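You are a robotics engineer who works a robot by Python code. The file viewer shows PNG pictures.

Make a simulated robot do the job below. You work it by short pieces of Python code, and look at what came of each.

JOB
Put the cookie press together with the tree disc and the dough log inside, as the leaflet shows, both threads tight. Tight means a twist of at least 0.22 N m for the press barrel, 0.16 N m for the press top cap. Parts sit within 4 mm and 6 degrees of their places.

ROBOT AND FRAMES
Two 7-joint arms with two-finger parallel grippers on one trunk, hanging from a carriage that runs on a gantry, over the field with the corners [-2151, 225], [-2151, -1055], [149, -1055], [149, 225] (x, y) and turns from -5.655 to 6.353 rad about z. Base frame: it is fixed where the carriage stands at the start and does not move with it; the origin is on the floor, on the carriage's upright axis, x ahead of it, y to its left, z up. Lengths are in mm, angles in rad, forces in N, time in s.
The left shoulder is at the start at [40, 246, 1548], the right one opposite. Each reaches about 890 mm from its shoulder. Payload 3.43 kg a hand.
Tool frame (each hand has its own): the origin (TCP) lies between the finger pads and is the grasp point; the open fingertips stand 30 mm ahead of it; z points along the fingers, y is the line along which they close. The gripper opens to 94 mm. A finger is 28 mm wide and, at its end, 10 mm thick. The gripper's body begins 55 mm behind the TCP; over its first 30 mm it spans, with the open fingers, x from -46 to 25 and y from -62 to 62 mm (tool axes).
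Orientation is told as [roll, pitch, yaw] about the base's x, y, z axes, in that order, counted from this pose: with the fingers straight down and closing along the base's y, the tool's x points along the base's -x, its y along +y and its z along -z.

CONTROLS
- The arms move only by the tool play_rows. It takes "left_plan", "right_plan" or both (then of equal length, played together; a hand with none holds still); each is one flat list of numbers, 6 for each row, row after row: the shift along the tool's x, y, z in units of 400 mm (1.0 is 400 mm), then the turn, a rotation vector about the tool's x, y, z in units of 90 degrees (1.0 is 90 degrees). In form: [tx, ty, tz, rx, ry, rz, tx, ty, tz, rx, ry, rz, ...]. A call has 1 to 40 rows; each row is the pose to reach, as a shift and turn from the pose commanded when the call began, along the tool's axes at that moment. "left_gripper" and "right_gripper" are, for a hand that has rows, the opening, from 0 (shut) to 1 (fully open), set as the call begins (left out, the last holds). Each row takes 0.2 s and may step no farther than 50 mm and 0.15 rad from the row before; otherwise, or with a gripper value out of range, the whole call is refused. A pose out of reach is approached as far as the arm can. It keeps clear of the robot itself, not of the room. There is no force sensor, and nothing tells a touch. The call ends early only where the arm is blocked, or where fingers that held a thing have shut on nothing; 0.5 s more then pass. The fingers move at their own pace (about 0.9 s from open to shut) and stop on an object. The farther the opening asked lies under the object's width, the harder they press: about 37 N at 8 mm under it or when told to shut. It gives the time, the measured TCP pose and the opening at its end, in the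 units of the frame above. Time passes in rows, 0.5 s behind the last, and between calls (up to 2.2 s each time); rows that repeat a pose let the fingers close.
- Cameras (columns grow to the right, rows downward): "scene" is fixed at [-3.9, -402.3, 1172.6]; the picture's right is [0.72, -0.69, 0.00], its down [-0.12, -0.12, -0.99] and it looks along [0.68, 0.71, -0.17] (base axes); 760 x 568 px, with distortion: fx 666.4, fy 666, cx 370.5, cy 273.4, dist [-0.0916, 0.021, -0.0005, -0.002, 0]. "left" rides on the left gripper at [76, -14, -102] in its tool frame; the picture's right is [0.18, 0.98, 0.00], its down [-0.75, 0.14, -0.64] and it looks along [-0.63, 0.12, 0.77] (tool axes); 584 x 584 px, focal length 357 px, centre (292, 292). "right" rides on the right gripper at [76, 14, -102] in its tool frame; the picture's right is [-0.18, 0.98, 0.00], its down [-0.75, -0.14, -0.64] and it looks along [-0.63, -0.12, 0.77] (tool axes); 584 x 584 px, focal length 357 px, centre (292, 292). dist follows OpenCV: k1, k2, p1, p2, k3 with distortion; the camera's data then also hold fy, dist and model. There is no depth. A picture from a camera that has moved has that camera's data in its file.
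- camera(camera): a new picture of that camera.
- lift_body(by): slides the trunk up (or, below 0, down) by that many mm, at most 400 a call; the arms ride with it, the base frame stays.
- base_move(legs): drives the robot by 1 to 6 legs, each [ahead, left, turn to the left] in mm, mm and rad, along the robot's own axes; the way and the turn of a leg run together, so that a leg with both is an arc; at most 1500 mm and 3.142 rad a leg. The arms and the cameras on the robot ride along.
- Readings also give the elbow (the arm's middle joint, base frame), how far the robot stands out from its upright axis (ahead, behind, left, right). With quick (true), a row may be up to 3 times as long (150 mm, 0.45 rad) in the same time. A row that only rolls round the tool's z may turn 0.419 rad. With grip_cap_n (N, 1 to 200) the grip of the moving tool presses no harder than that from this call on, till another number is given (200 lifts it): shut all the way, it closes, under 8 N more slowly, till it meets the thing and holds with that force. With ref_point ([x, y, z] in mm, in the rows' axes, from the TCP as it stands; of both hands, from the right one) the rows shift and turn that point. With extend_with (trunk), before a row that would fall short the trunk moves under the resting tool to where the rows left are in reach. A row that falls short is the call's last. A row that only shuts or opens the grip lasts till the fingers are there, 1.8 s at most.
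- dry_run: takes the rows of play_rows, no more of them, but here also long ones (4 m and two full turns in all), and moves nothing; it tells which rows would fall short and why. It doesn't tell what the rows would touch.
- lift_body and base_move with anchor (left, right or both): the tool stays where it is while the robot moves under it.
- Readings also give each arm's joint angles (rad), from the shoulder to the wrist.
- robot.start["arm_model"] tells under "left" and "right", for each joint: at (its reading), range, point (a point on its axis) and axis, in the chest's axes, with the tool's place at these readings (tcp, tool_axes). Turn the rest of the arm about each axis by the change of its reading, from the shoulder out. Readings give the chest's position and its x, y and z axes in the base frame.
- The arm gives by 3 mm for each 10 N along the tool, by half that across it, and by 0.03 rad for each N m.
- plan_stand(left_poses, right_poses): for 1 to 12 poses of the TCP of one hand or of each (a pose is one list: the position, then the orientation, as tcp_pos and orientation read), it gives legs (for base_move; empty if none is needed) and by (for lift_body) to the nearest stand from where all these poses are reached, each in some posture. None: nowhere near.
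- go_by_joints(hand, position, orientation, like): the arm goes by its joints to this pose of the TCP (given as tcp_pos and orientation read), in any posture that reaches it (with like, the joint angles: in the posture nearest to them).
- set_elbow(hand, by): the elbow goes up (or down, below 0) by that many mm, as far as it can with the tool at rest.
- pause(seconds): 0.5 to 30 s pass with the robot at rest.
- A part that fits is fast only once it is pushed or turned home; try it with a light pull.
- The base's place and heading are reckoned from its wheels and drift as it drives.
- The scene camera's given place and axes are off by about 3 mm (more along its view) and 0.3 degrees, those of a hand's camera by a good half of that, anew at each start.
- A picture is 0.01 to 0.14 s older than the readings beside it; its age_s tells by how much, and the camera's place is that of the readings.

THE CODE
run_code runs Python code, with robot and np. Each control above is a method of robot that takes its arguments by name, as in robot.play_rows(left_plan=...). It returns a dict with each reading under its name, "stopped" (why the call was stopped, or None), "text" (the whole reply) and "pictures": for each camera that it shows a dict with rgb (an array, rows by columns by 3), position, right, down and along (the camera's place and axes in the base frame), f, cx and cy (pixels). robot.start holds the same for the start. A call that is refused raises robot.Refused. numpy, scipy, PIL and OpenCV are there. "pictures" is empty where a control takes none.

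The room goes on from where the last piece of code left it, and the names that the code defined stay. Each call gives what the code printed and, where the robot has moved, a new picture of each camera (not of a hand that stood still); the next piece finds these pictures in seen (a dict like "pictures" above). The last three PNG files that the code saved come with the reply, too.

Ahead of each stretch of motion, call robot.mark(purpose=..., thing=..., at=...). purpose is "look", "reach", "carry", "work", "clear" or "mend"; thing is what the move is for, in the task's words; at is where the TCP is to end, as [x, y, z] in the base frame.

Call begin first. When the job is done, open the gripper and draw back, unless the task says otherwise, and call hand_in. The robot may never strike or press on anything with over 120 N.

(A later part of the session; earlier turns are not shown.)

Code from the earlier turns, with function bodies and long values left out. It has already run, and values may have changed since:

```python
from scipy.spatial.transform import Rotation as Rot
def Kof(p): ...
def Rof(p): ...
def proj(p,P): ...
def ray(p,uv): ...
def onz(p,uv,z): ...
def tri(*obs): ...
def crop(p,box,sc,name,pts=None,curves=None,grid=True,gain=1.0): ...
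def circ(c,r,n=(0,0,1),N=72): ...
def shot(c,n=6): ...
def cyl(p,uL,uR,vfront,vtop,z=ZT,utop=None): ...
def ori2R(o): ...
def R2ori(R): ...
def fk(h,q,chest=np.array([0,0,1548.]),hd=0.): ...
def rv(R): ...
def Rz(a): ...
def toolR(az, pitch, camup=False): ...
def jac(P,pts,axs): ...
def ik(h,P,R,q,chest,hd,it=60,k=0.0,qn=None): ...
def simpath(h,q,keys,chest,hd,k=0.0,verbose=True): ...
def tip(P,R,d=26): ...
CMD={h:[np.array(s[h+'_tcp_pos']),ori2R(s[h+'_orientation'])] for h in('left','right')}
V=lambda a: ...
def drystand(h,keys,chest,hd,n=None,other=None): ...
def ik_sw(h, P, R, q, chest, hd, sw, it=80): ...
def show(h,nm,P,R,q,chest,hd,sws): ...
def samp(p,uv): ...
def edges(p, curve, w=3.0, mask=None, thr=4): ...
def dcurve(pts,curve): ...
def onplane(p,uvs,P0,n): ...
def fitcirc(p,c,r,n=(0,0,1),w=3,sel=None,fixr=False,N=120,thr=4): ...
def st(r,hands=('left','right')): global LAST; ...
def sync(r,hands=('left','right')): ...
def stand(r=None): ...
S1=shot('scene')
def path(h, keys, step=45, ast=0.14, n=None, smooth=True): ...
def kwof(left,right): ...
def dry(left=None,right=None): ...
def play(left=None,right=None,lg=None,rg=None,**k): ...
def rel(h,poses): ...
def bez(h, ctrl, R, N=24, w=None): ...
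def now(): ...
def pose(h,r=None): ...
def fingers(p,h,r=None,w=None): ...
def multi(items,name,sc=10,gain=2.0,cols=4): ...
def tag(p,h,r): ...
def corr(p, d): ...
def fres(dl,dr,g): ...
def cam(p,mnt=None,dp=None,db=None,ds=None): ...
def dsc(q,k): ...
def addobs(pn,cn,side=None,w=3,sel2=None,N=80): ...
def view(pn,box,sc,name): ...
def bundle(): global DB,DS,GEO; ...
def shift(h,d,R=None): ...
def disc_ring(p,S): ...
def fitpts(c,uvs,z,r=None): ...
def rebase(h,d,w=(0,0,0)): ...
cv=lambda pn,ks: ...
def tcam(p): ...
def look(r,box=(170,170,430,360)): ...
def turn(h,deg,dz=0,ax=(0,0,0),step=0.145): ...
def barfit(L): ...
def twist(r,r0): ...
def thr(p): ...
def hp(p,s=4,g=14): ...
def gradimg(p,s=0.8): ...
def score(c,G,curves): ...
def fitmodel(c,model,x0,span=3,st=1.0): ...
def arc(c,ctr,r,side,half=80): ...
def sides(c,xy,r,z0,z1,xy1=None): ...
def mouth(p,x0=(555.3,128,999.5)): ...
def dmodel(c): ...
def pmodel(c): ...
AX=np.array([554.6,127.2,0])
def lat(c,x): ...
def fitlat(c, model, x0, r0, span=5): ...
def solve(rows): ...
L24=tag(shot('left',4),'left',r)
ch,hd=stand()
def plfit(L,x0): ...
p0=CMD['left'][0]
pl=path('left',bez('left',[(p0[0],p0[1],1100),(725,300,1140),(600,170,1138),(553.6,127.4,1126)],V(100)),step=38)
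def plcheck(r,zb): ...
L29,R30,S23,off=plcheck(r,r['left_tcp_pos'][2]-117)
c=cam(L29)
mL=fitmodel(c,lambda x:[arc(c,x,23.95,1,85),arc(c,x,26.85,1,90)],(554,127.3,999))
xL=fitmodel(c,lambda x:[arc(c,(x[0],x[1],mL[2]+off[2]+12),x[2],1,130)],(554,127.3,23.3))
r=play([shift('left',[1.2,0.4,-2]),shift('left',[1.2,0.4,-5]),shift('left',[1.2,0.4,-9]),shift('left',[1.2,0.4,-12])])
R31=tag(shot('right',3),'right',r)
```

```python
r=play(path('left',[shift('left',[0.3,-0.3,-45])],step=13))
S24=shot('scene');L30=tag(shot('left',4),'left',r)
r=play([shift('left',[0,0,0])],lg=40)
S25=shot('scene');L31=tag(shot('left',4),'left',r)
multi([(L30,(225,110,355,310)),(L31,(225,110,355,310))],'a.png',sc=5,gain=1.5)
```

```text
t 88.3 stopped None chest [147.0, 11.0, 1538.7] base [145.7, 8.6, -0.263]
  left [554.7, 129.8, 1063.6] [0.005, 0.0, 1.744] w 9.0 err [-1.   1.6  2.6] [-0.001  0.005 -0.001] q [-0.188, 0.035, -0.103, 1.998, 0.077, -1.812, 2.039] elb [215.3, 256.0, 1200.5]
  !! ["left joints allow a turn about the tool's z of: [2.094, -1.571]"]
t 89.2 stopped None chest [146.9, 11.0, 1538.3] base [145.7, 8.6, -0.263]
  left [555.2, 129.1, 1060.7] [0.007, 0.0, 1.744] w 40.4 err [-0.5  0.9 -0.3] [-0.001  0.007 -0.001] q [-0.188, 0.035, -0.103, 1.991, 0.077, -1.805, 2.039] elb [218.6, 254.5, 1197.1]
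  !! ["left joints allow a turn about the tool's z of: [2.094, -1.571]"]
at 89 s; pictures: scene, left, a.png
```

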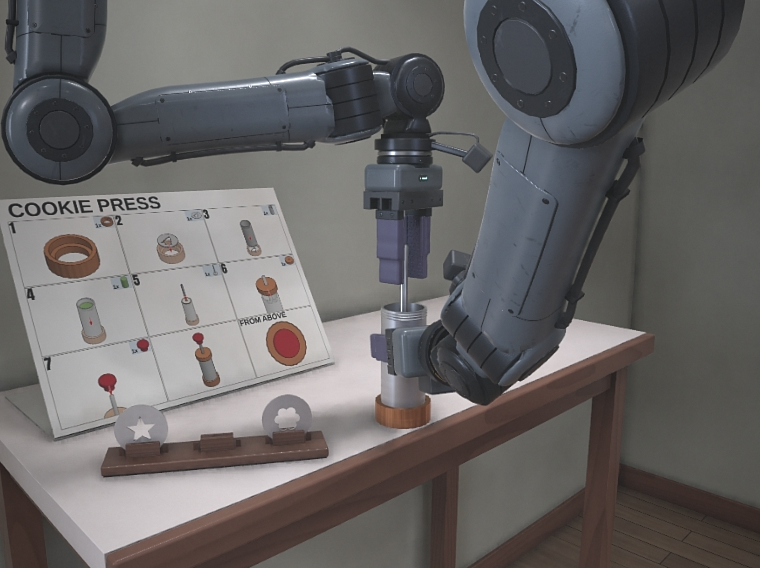

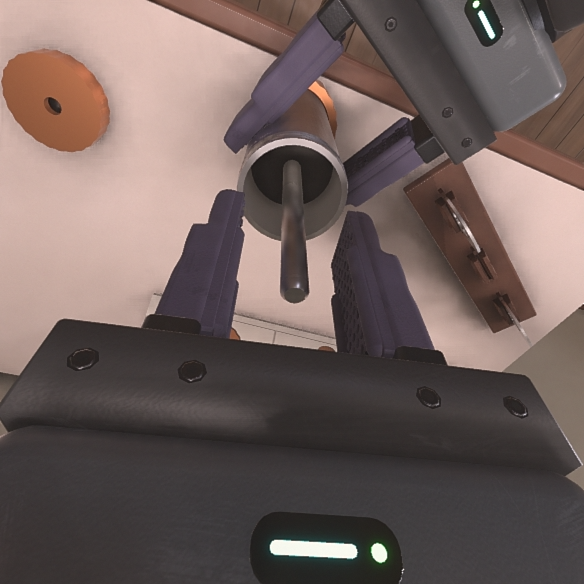

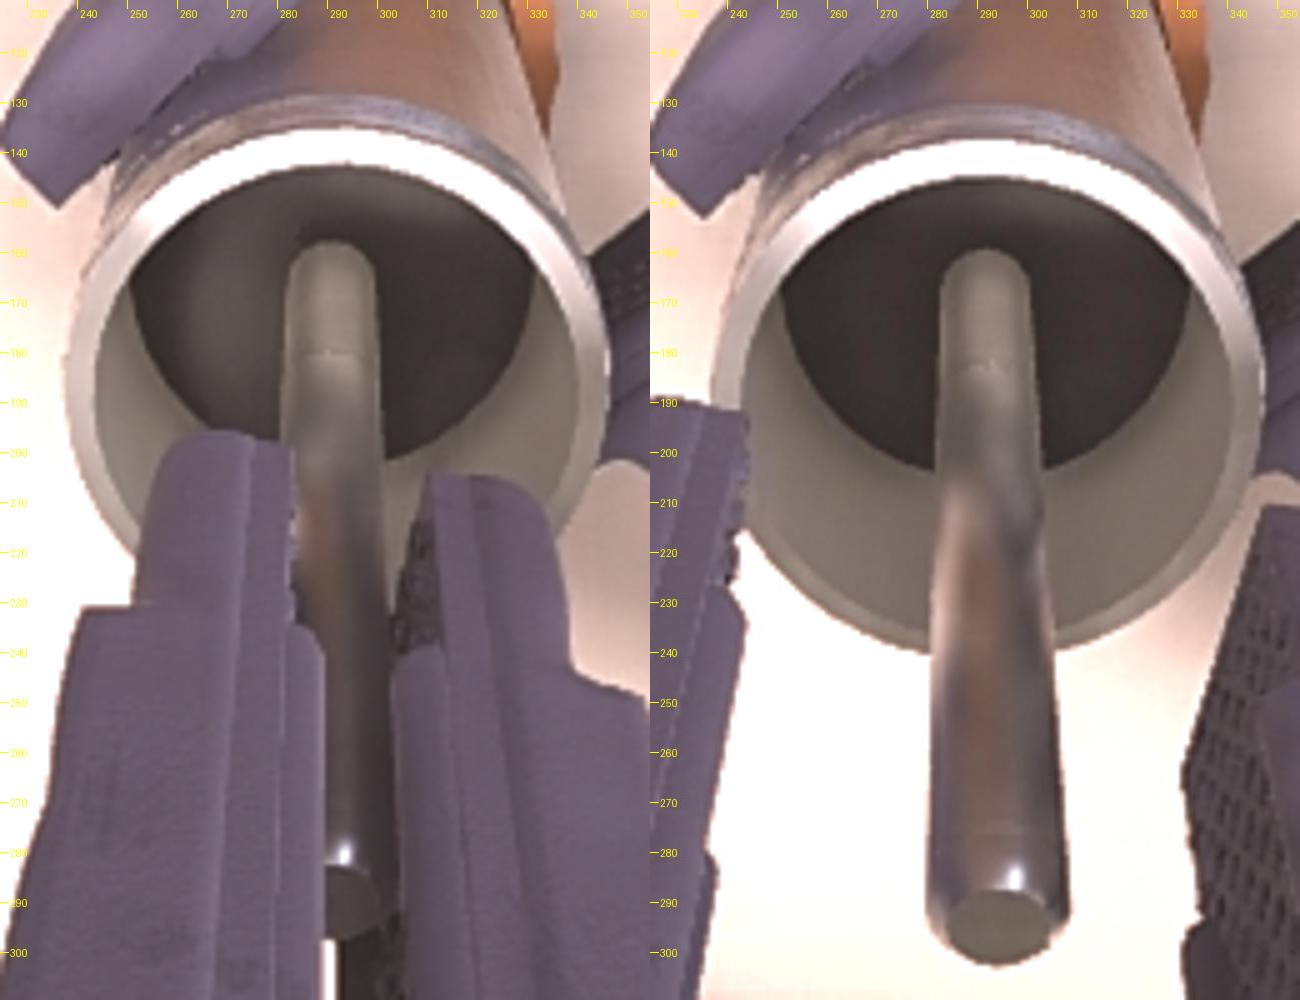

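```python
S25=shot('scene',16);L31=tag(shot('left',10),'left',r)
def zat(S,xy,v):
    zs=np.linspace(850,1200,3501);return zs[np.argmin(abs(proj(cam(S),np.c_[np.tile(xy,(3501,1)),zs])[:,1]-v))]
multi([(S25,(385,232,425,322)),(S1,(328,260,368,350))],'a.png',sc=13,gain=1.5)
c=cam(L31);m=mouth(L31,(554,127.5,1000));print('mouth',m)
md=lambda x:[arc(c,(m[0],m[1],x[0]),23.3,-1,80)[:16],arc(c,(m[0],m[1],x[0]),23.3,-1,80)[24:]]
G=gradimg(c);zs=np.arange(945,975,.2);zp=zs[np.argmax([score(c,G,md([z])) for z in zs])];print('piston top under rim',m[2]-zp)
c2=cam(L24);m2=mouth(L24,(554,127.5,1000));G=gradimg(c2);zs=np.arange(935,965,.2)
for rr in(21.5,22.3,23.3):print('dough top under rim',rr,m2[2]-zs[np.argmax([score(c2,G,[arc(c2,(m2[0],m2[1],z),rr,-1,70)]) for z in zs])])
for v in(243,244,245):print(v,zat(S25,(554,127.5),v))
print('rod on table',zat(S1,(743,439),268.4),'rim',zat(S25,(554,127.5),306.9))
```

```text
mouth [554.68975927 127.28000686 999.53642683]
piston top under rim 35.73642683463913
dough top under rim 21.5 48.40114380445743
dough top under rim 22.3 50.40114380445789
dough top under rim 23.3 52.60114380445839
243 1074.9
244 1073.8
245 1072.6
rod on table 985.6 rim 998.9
at 89 s; pictures: a.png
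```

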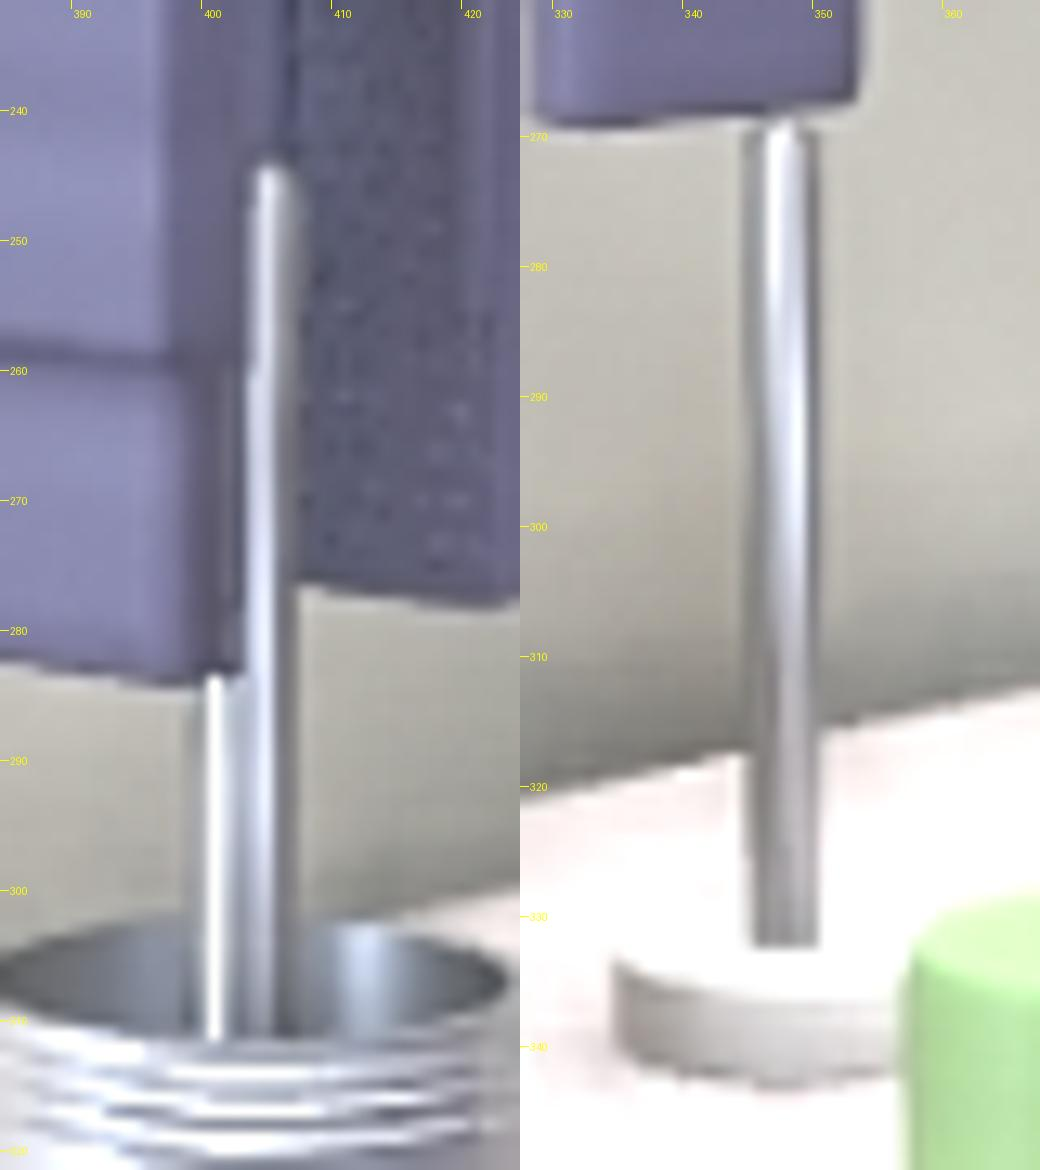

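```python
a,ra,e,m_=fitcirc(cam(L31),(720.6,176,877.7),32.6,w=5,sel=lambda cv,d:d[:,0]>5);print('cap',a,2*ra)
CAP=np.array([720.6,176.2,877.7]);ROD=np.array([554.3,127.5,1074.])
def rodclear(poses,w):
    o=[]
    for (P0_,R0_),(P1,R1) in zip([tuple(CMD['left'])]+poses,poses):
        d=1e9
        for t in np.linspace(0,1,6):
            P=P0_+t*(P1-P0_);R=Rot.from_rotvec(t*rv(R1@R0_.T)).as_matrix()@R0_
            pts=np.vstack([np.c_[np.tile(ROD[:2],(20,1)),np.linspace(1000,1070,20)],circ((ROD[0],ROD[1],995),23)]);q=(pts-P)@R
            for lo,hi in[((-14,w/2,-55),(14,w/2+15,30)),((-14,-w/2-15,-55),(14,-w/2,30)),((-46,-62,-100),(25,62,-55))]:
                d=min(d,np.linalg.norm(q-np.clip(q,lo,hi),axis=1).min()-5)
        o.append(round(d))
    return o
pl=path('left',bez('left',[(545,205,1075),(690,200,1080),(720,176,1030),CAP+[0,0,55]],V(145)),step=34)
print(np.round([p for p,_ in pl]),rodclear(pl,40),rodclear(pl,80))
if dry(pl+[(CAP+[0,0,19],V(145))]) and min(rodclear(pl,40)+rodclear(pl,80))>8:
    robot.mark(purpose='reach',thing='press top cap',at=[720.6,176.2,897.])
    r=play(pl,lg=80)
    L32=tag(shot('left'),'left',r);S26=shot('scene',16);R32=tag(shot('right'),'right',r);c=cam(L32)
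    x=fitmodel(c,lambda x:[circ(x,32.6),circ(x,5.75)],CAP,span=4);print(x,L32['R'].T@(x-L32['P']))
    crop(L32,(200,100,380,280),6,'a.png',curves=[proj(c,k) for k in[circ(x,32.6),circ(x,5.75),circ(x-[0,0,5.5],5.75)]])
```

```text
cap [720.29266315 175.56101476 877.7       ] 65.25440583279223
[[ 556.  144. 1064.]
 [ 573.  169. 1068.]
 [ 601.  183. 1068.]
 [ 632.  189. 1063.]
 [ 662.  189. 1053.]
 [ 688.  186. 1035.]
 [ 706.  182. 1010.]
 [ 716.  178.  980.]
 [ 720.  176.  949.]
 [ 721.  176.  933.]] [10, 6, 15, 30, 50, 66, 77, 76, 68, 68] [30, 17, 15, 16, 37, 48, 62, 76, 68, 68]
dry 11 0 every row is in reach
at 89 s; pictures: scene
```

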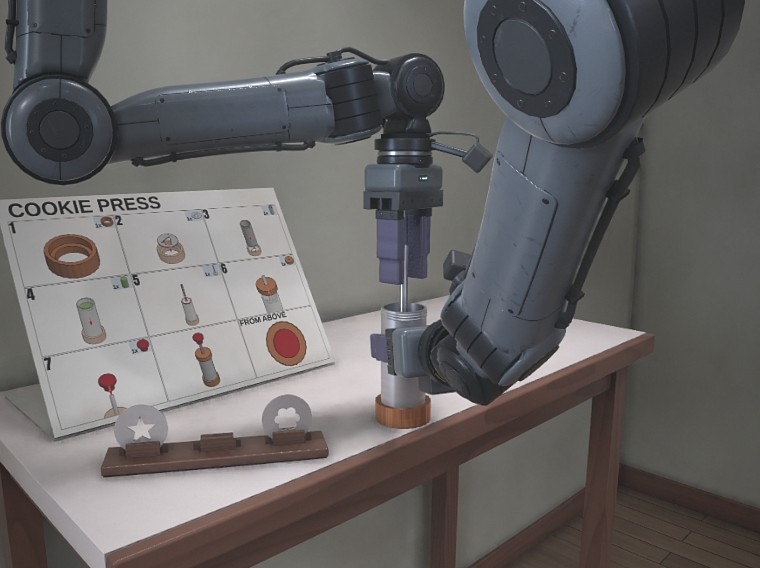

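```python
def segd(p,a,b): t=np.clip((p-a)@(b-a)/((b-a)@(b-a)),0,1);return np.linalg.norm(p-a-t*(b-a))
for yw in(60,100,145):
    pl=path('left',bez('left',[(532,230,1078),(690,205,1080),(720,176,1030),CAP+[0,0,55]],V(yw)),step=34)
    o=simpath('left',LAST['left_joint angles'],[('a',)+k for k in pl]+[('g',CAP+[0,0,19],V(yw))],ch,hd,verbose=False);q,pts=o[-1]
    print(yw,np.round(q,2),np.round(pts[3:6]).tolist(),'rod',round(segd(ROD,pts[3],pts[4])),'rcam',round(segd(np.array([520,30,1082]),pts[3],pts[4])),min(rodclear(pl,40)),min(rodclear(pl,80)))
q=LAST['left_joint angles'];pts=fk('left',q,ch,hd)[2]
crop(S25,(0,40,500,200),3,'a.png',curves=[proj(cam(S25),pts[3:]),proj(cam(S25),pts[3:5]-[0,0,50])],gain=1.5)
```

```text
60 [ 0.34  0.08  0.09  0.91 -0.16 -1.25  1.35] [[393.0, 232.0, 1230.0], [650.0, 198.0, 1111.0], [721.0, 176.0, 1087.0]] rod 108 rcam 197 13 32
100 [ 0.34  0.03  0.13  0.91  0.05 -1.25  1.82] [[390.0, 216.0, 1229.0], [647.0, 182.0, 1111.0], [721.0, 176.0, 1087.0]] rod 95 rcam 181 12 30
145 [ 0.36 -0.03  0.19  0.9   0.28 -1.23  2.36] [[392.0, 198.0, 1232.0], [648.0, 164.0, 1112.0], [721.0, 176.0, 1087.0]] rod 86 rcam 166 11 26
at 89 s; pictures: a.png
```

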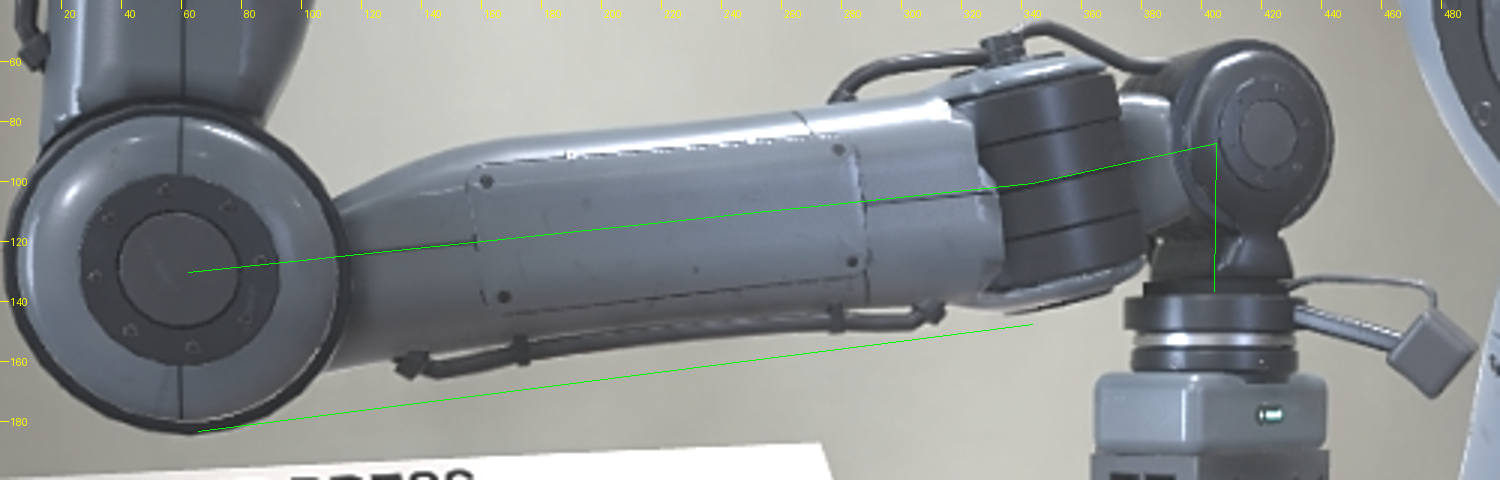

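```python
pl=path('left',bez('left',[(532,230,1078),(690,205,1080),(720,176,1030),CAP+[0,0,55]],V(125)),step=34)
if dry(pl+[(CAP+[0,0,19],V(125))]):
    robot.mark(purpose='reach',thing='press top cap',at=[720.6,176.2,897.])
    r=play(pl,lg=80)
    L32=tag(shot('left'),'left',r);S26=shot('scene',16);R32=tag(shot('right'),'right',r);c=cam(L32)
    x=fitmodel(c,lambda x:[circ(x,32.6),circ(x,5.75)],CAP,span=4);print(x,L32['R'].T@(x-L32['P']))
    crop(L32,(200,100,380,280),6,'a.png',curves=[proj(c,k) for k in[circ(x,32.6),circ(x,5.75),circ(x-[0,0,5.5],5.75)]])
    crop(S26,(370,225,440,325),11,'b.png',gain=1.3)
```

```text
dry 11 0 every row is in reach
t 91.7 stopped None chest [146.9, 10.9, 1538.4] base [145.7, 8.6, -0.263]
  left [719.6, 175.6, 930.9] [0.004, -0.002, 2.177] w 80.1 err [-1.  -0.6 -1.8] [-0.001  0.004 -0.005] q [0.304, -0.007, 0.143, 1.072, 0.246, -1.37, 2.063] elb [375.6, 200.7, 1225.5]
  !! ["left joints allow a turn about the tool's z of: [6.283, -3.142]"]
[720.41625775 176.53160903 877.45131437] [-0.19364991 -1.41538677 53.44394585]
at 92 s; pictures: scene, left, a.png, b.png
```

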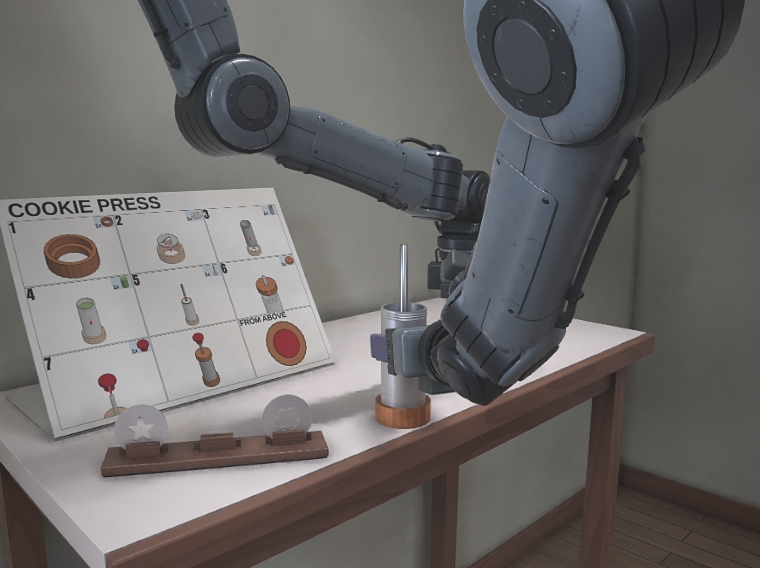

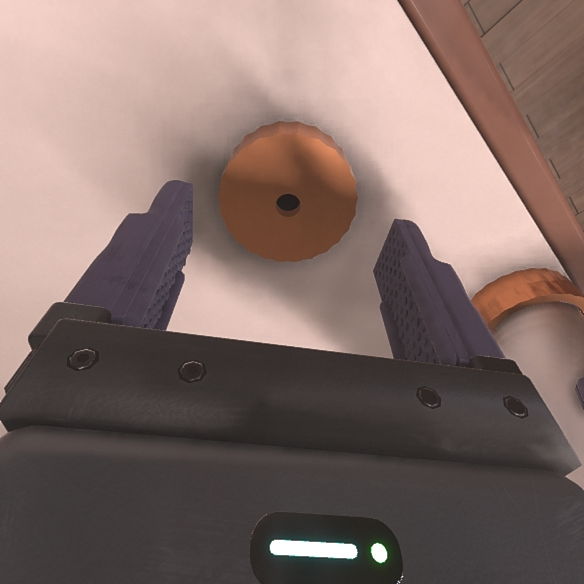

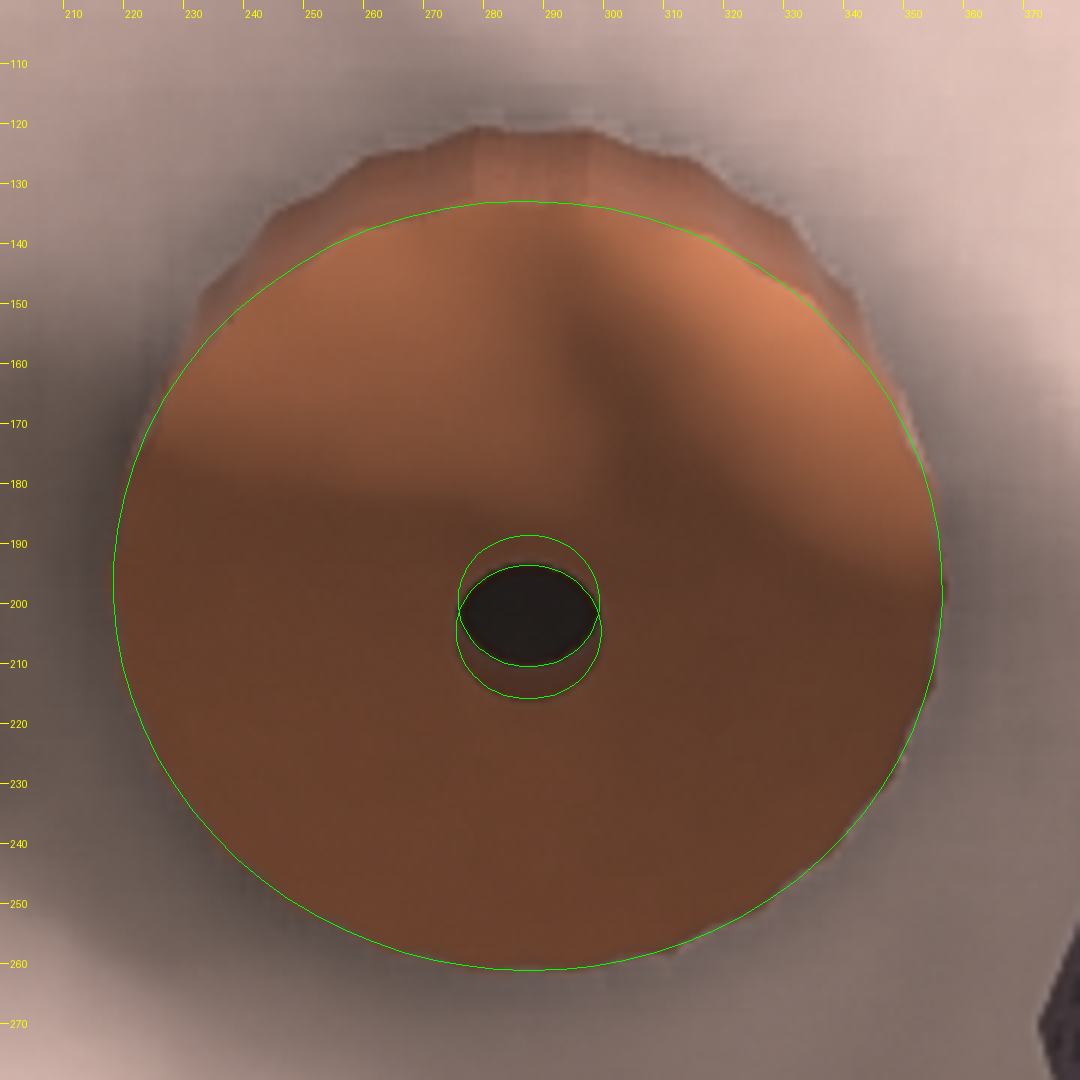

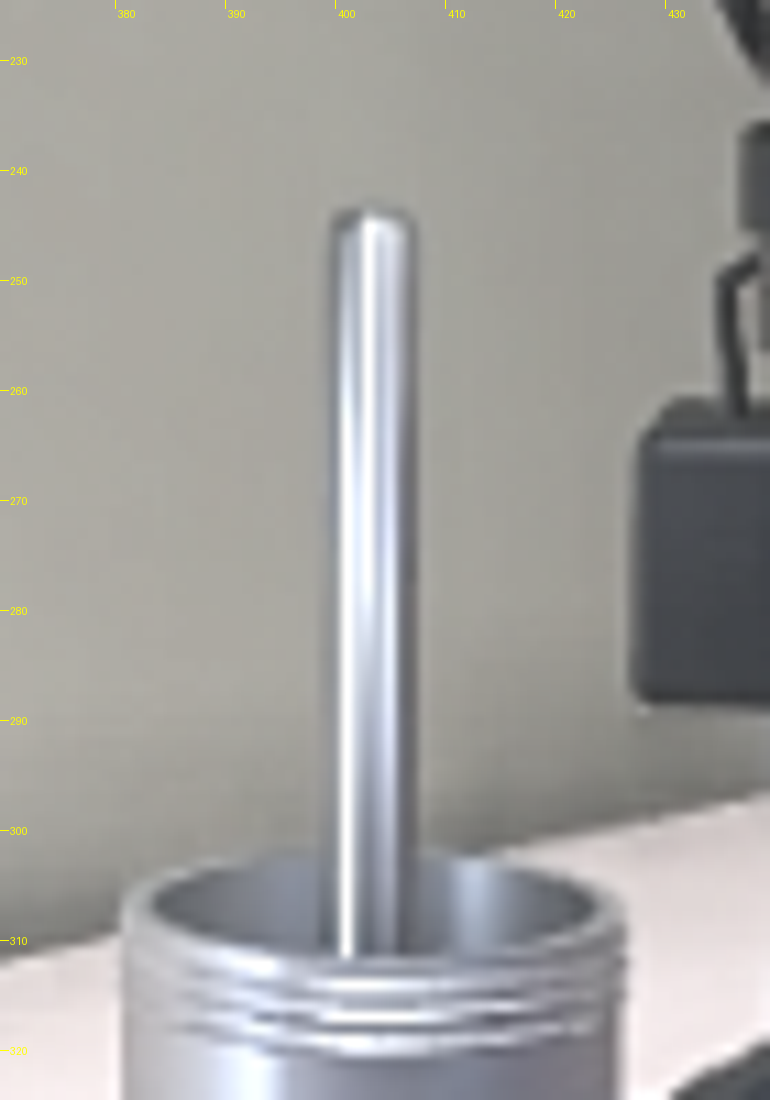

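```python
def capfit(L,x0):
    c=cam(L);x=fitmodel(c,lambda x:[arc(c,x,32.6,1,60),arc(c,x,32.6,-1,60),circ(x,5.75)],x0,span=3);t=L['R'].T@(x-L['P']);print('cap top',np.round(x,2),'tool',np.round(t,2));return t
r=play(path('left',[shift('left',[0.5,0.6,-34.5])],step=13))
L33=tag(shot('left',4),'left',r);t=capfit(L33,CAP)
if abs(t[0])<3 and abs(t[1])<3 and 16<t[2]<23:
    r=play([shift('left',0.6*CMD['left'][1]@np.array([t[0],t[1],t[2]-19]))],lg=0,grip_cap_n=16)
    L34=tag(shot('left',4),'left',r);L34=tag(shot('left',4),'left',r);t=capfit(L34,CAP)
```

```text
t 92.8 stopped None chest [146.9, 10.9, 1538.3] base [145.7, 8.6, -0.263]
  left [720.6, 176.8, 897.9] [0.004, -0.002, 2.177] w 80.1 err [-0.5  0.  -0.3] [-0.001  0.004 -0.005] q [0.346, 0.002, 0.166, 0.916, 0.171, -1.257, 2.117] elb [389.6, 203.6, 1231.1]
  !! ["left joints allow a turn about the tool's z of: [6.283, -3.142]"]
cap top [721.41 176.07 878.19] tool [ 1.1  -0.33 19.7 ]
t 94.4 stopped None chest [146.9, 10.9, 1538.3] base [145.7, 8.6, -0.263]
  left [721.0, 176.5, 898.3] [0.002, 0.0, 2.177] w 65.4 err [-0.6  0.1  0.5] [-0.001  0.002 -0.005] q [0.347, 0.002, 0.166, 0.915, 0.173, -1.255, 2.115] elb [391.1, 205.7, 1231.1]
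  !! ["left joints allow a turn about the tool's z of: [6.283, -3.142]"]
cap top [721.2  176.48 877.94] tool [ 0.13 -0.19 20.36]
at 94 s; pictures: scene, left
```

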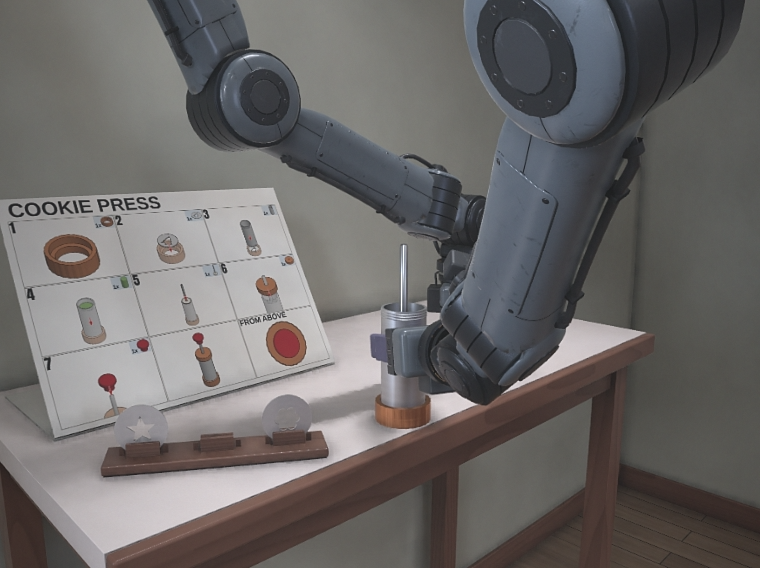

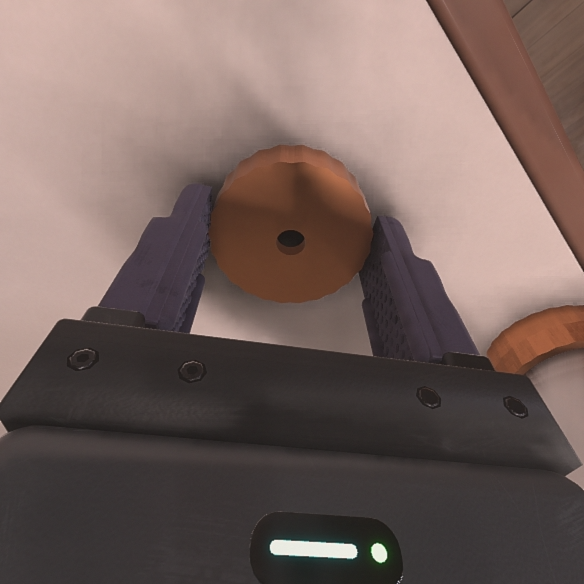

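```python
p0=CMD['left'][0]
pl=path('left',bez('left',[(p0[0],p0[1],1110),(715,174,1140),(590,138,1136),(554.6,127.5,1121)],V(140)),step=36)
print(np.round([np.r_[p,np.linalg.norm((p-AX)[:2]),p[2]-41] for p,_ in pl]))
def capcheck(r):
    L=tag(shot('left',6),'left',r);S=shot('scene',10);P,R=pose('left',r)
    t=capfit(L,P+R@np.array([0,0,20.4]));ct=P+R@t;c=cam(L);cs=cam(S)
    rod=fitlat(cs,lambda x,r:sides(cs,x,r,1015,min(1068,ct[2]-26)),(554,127.5),5.0,span=3)[0]
    cp=fitlat(cs,lambda x,r:sides(cs,x,r,ct[2]-18,ct[2]-13),(554,127.5),32.6,span=5)[0];n=lat(cs,rod);print('scene rod',rod,'cap',cp,'n',n,'off',n@(cp-rod))
    crop(S,(360,205,450,325),9,'b.png',gain=1.3,curves=[proj(cs,k) for k in sides(cs,cp,32.6,ct[2]-18,ct[2]-13)+sides(cs,rod,5,1015,1060)])
    crop(L,(195,95,385,310),5,'a.png',gain=1.3,curves=[proj(c,circ((554.2,127.4,1000.5),26.85)),proj(c,circ((554.2,127.4,1076),4))])
    return L,S,ct
if dry(pl):
    robot.mark(purpose='carry',thing='press top cap',at=[554.3,127.4,1030.])
    r=play(pl);L35,S27,ct=capcheck(r)
```

```text
[[ 722.  176.  914.  174.  873.]
 [ 721.  176.  947.  174.  906.]
 [ 720.  176.  980.  173.  939.]
 [ 719.  175. 1012.  171.  971.]
 [ 714.  174. 1045.  167. 1004.]
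 [ 706.  172. 1076.  158. 1035.]
 [ 689.  167. 1104.  140. 1063.]
 [ 663.  159. 1122.  113. 1081.]
 [ 632.  150. 1129.   81. 1088.]
 [ 601.  141. 1130.   48. 1089.]
 [ 570.  132. 1125.   16. 1084.]
 [ 555.  128. 1121.    0. 1080.]]
dry 12 0 every row is in reach
t 97.3 stopped None chest [146.9, 11.0, 1538.7] base [145.7, 8.6, -0.263]
  left [555.0, 128.6, 1121.6] [0.003, -0.003, 2.444] w 65.4 err [0.4 1.1 0.6] [-0.     0.004  0.001] q [-0.108, 0.204, -0.272, 2.119, 0.419, -1.995, 2.615] elb [257.0, 300.2, 1206.9]
  !! ["left joints allow a turn about the tool's z of: [2.443, -0.349]"]
cap top [ 555.34  128.31 1101.7 ] tool [ 0.51 -0.05 19.9 ]
scene rod [554.04964414 127.44769858] cap [553.28655934 128.25162868] n [ 0.6883737  -0.72535622] off -1.1084231973750072
at 97 s; pictures: scene, left, b.png, a.png
```

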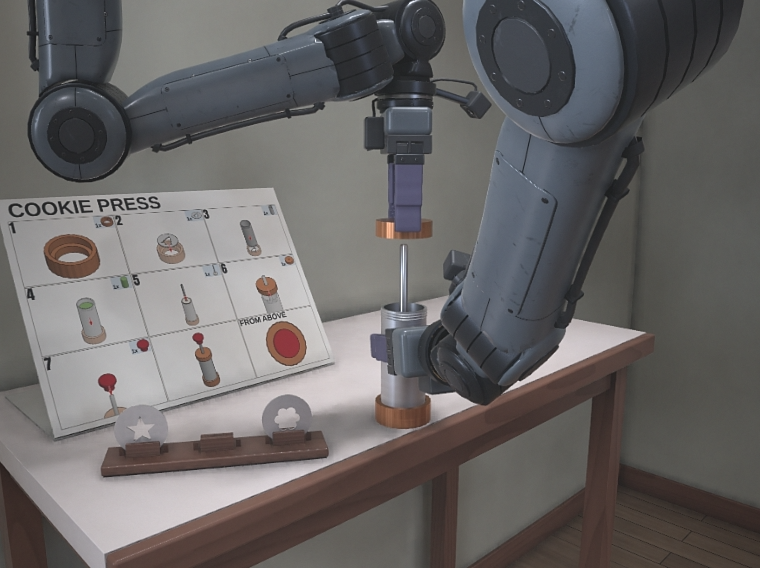

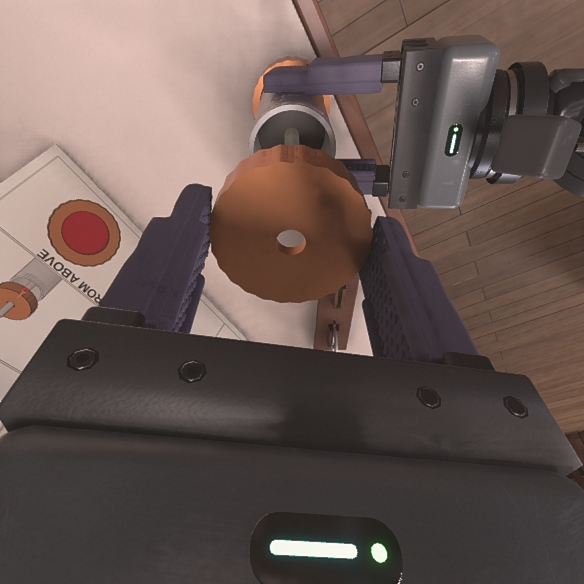

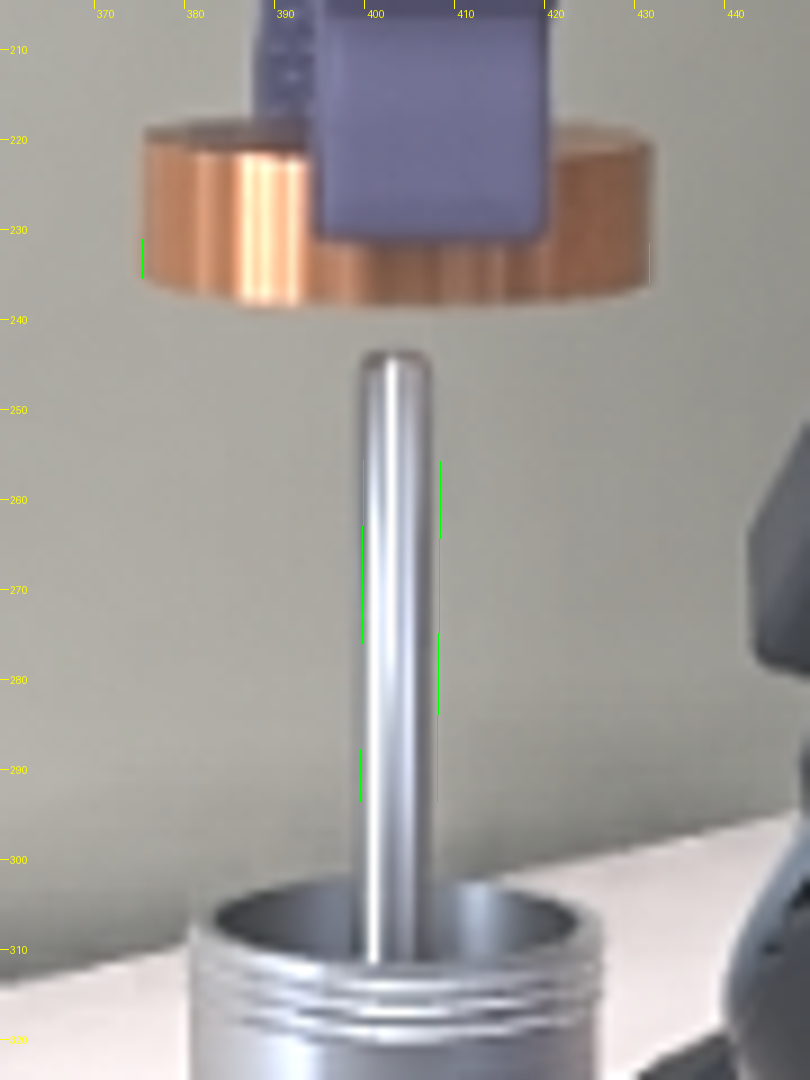

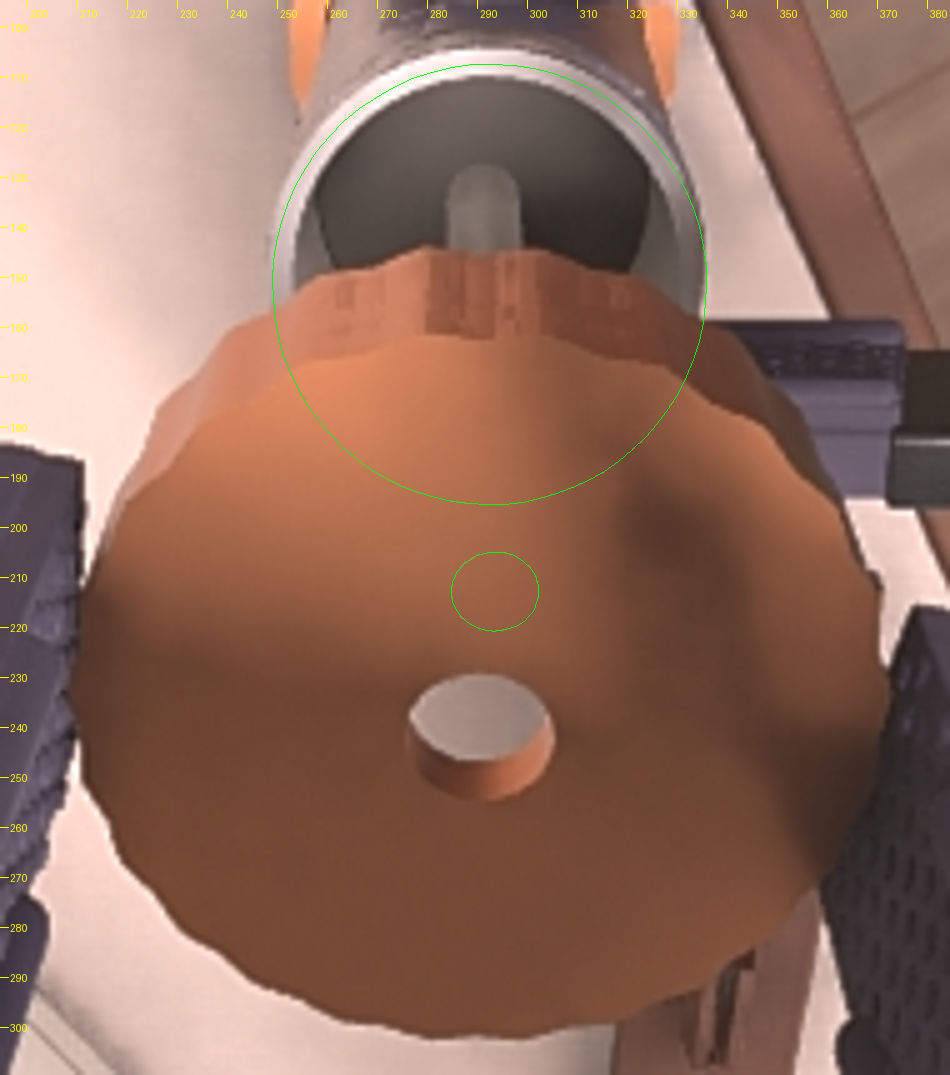

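```python
r=play([shift('left',[-0.5,-0.5,-5]),shift('left',[-0.5,-0.5,-13]),shift('left',[-0.5,-0.5,-17.5])]);L36,S28,ct=capcheck(r)
crop(L36,(265,218,315,262),16,'c.png',gain=1.8)
```

```text
t 98.4 stopped None chest [146.9, 11.0, 1538.7] base [145.7, 8.6, -0.263]
  left [553.1, 127.9, 1102.5] [0.002, -0.003, 2.442] w 65.4 err [-1.   0.9 -1. ] [ 0.     0.004 -0.001] q [-0.126, 0.19, -0.272, 2.079, 0.428, -1.939, 2.601] elb [254.5, 295.1, 1204.2]
  !! ["left joints allow a turn about the tool's z of: [2.443, -0.524]"]
cap top [ 553.37  127.73 1082.42] tool [ 0.38 -0.08 20.07]
scene rod [554.06863644 127.42768969] cap [553.81442866 127.69550433] n [ 0.68834767 -0.72538092] off -0.36925096195241086
at 98 s; pictures: scene, left, b.png, a.png, c.png
```

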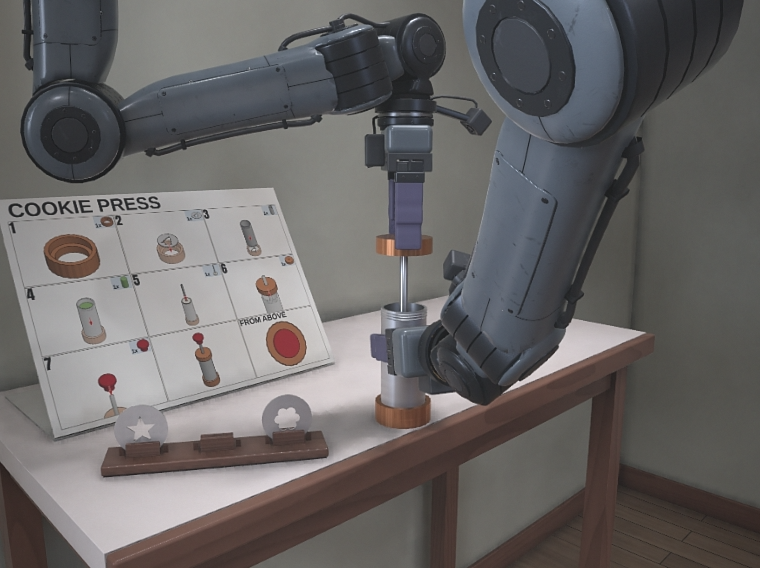

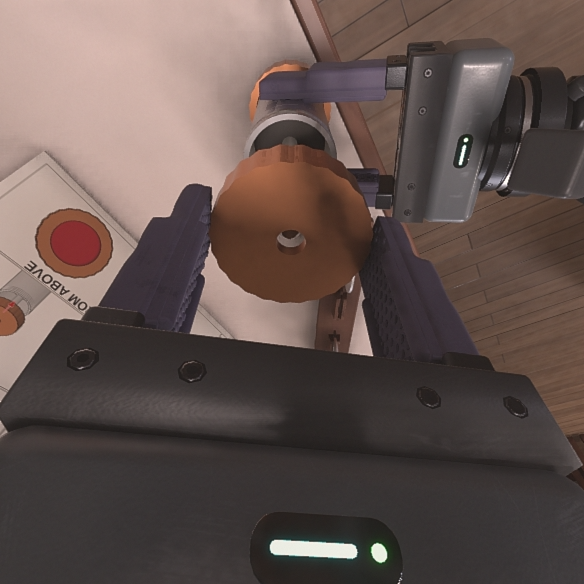

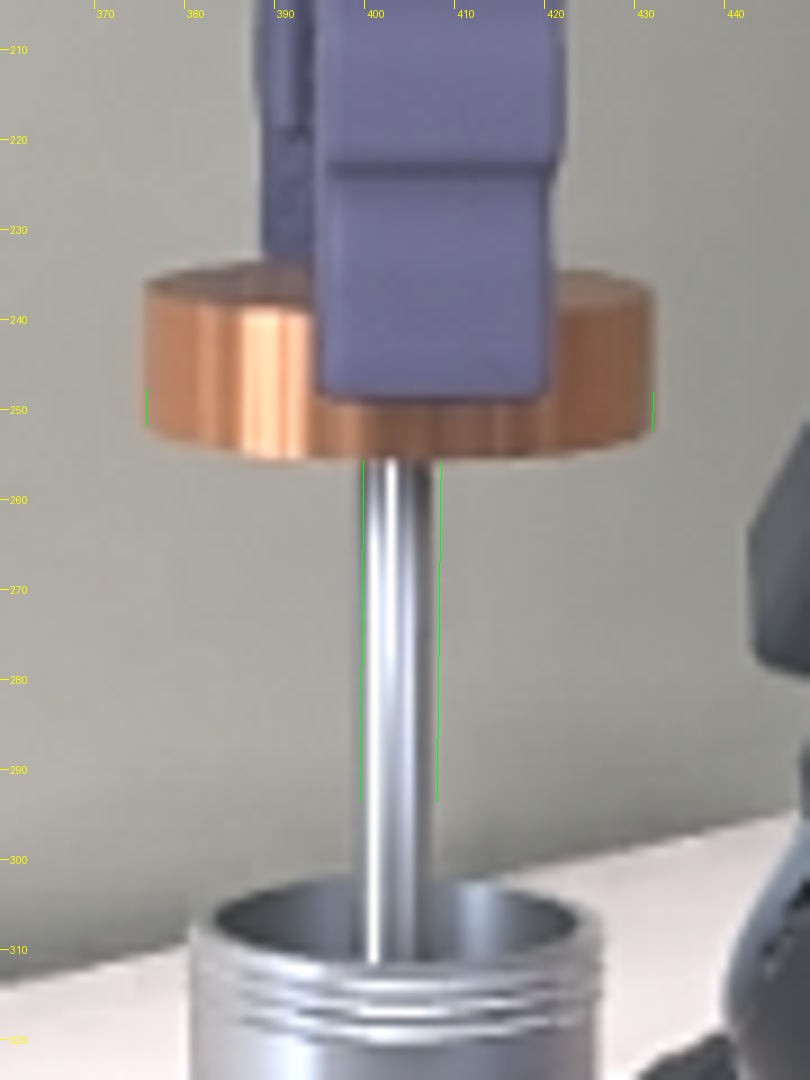

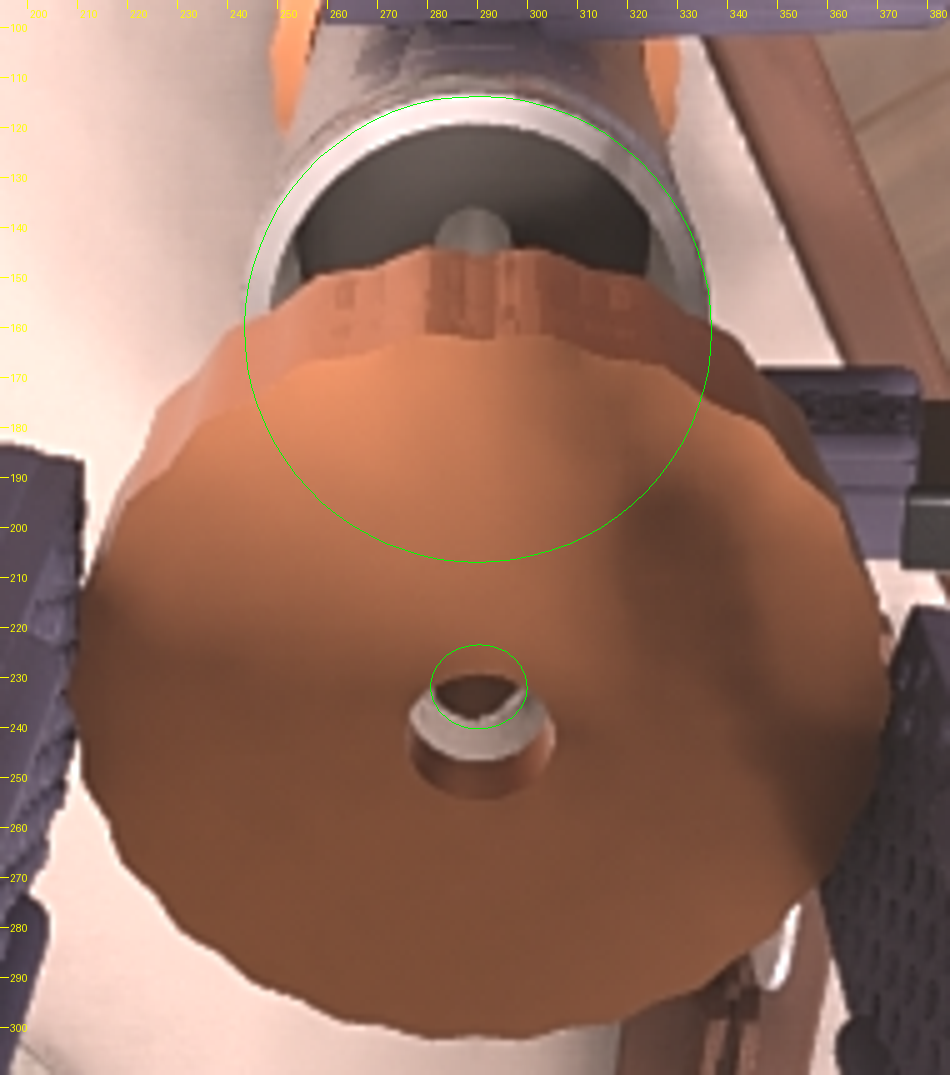

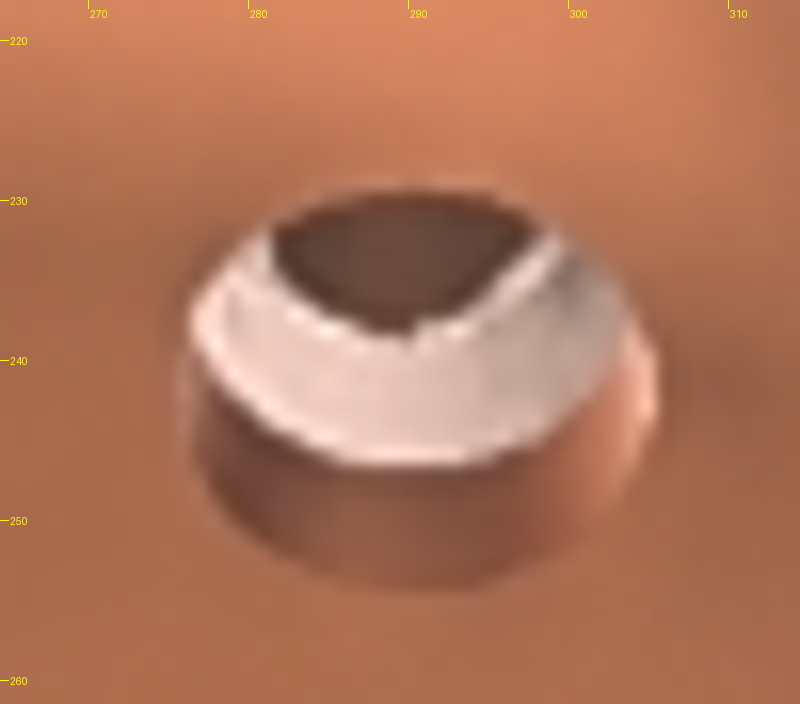

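```python
r=play([shift('left',[0.1,0.3,-3]),shift('left',[0.1,0.3,-9])])
L37=tag(shot('left',3),'left',r);P,R=pose('left');t=capfit(L37,P+R@np.array([0,0,20.2]))
crop(L37,(265,218,315,262),10,'c.png',gain=1.8)
if abs(t[2]-20.1)<1 and P[2]-CMD['left'][0][2]<2.2:
    r=play(path('left',[shift('left',[0,0,-52.5])],step=15))
    R33=tag(shot('right',4),'right',r);L38=tag(shot('left',4),'left',r);crop(R33,(100,0,420,260),4,'a.png')
```

```text
t 99.2 stopped None chest [146.9, 11.0, 1538.7] base [145.7, 8.6, -0.263]
  left [552.9, 126.3, 1094.3] [0.002, -0.003, 2.442] w 65.4 err [-1.3 -1.  -0.2] [ 0.     0.004 -0.001] q [-0.134, 0.183, -0.274, 2.059, 0.431, -1.913, 2.595] elb [250.6, 293.8, 1202.7]
  !! ["left joints allow a turn about the tool's z of: [2.443, -0.524]"]
cap top [ 553.24  126.16 1074.3 ] tool [ 0.41 -0.15 20.  ]
t 100.5 stopped None chest [146.9, 10.9, 1538.7] base [145.7, 8.6, -0.263]
  left [553.1, 127.6, 1042.3] [0.002, -0.004, 2.442] w 65.4 err [-1.1  0.3  0.3] [ 0.001  0.004 -0.001] q [-0.166, 0.127, -0.248, 1.932, 0.449, -1.763, 2.529] elb [232.3, 279.9, 1201.1]
  !! ["left joints allow a turn about the tool's z of: [3.142, -0.873]"]
at 100 s; pictures: scene, left, c.png, a.png
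```

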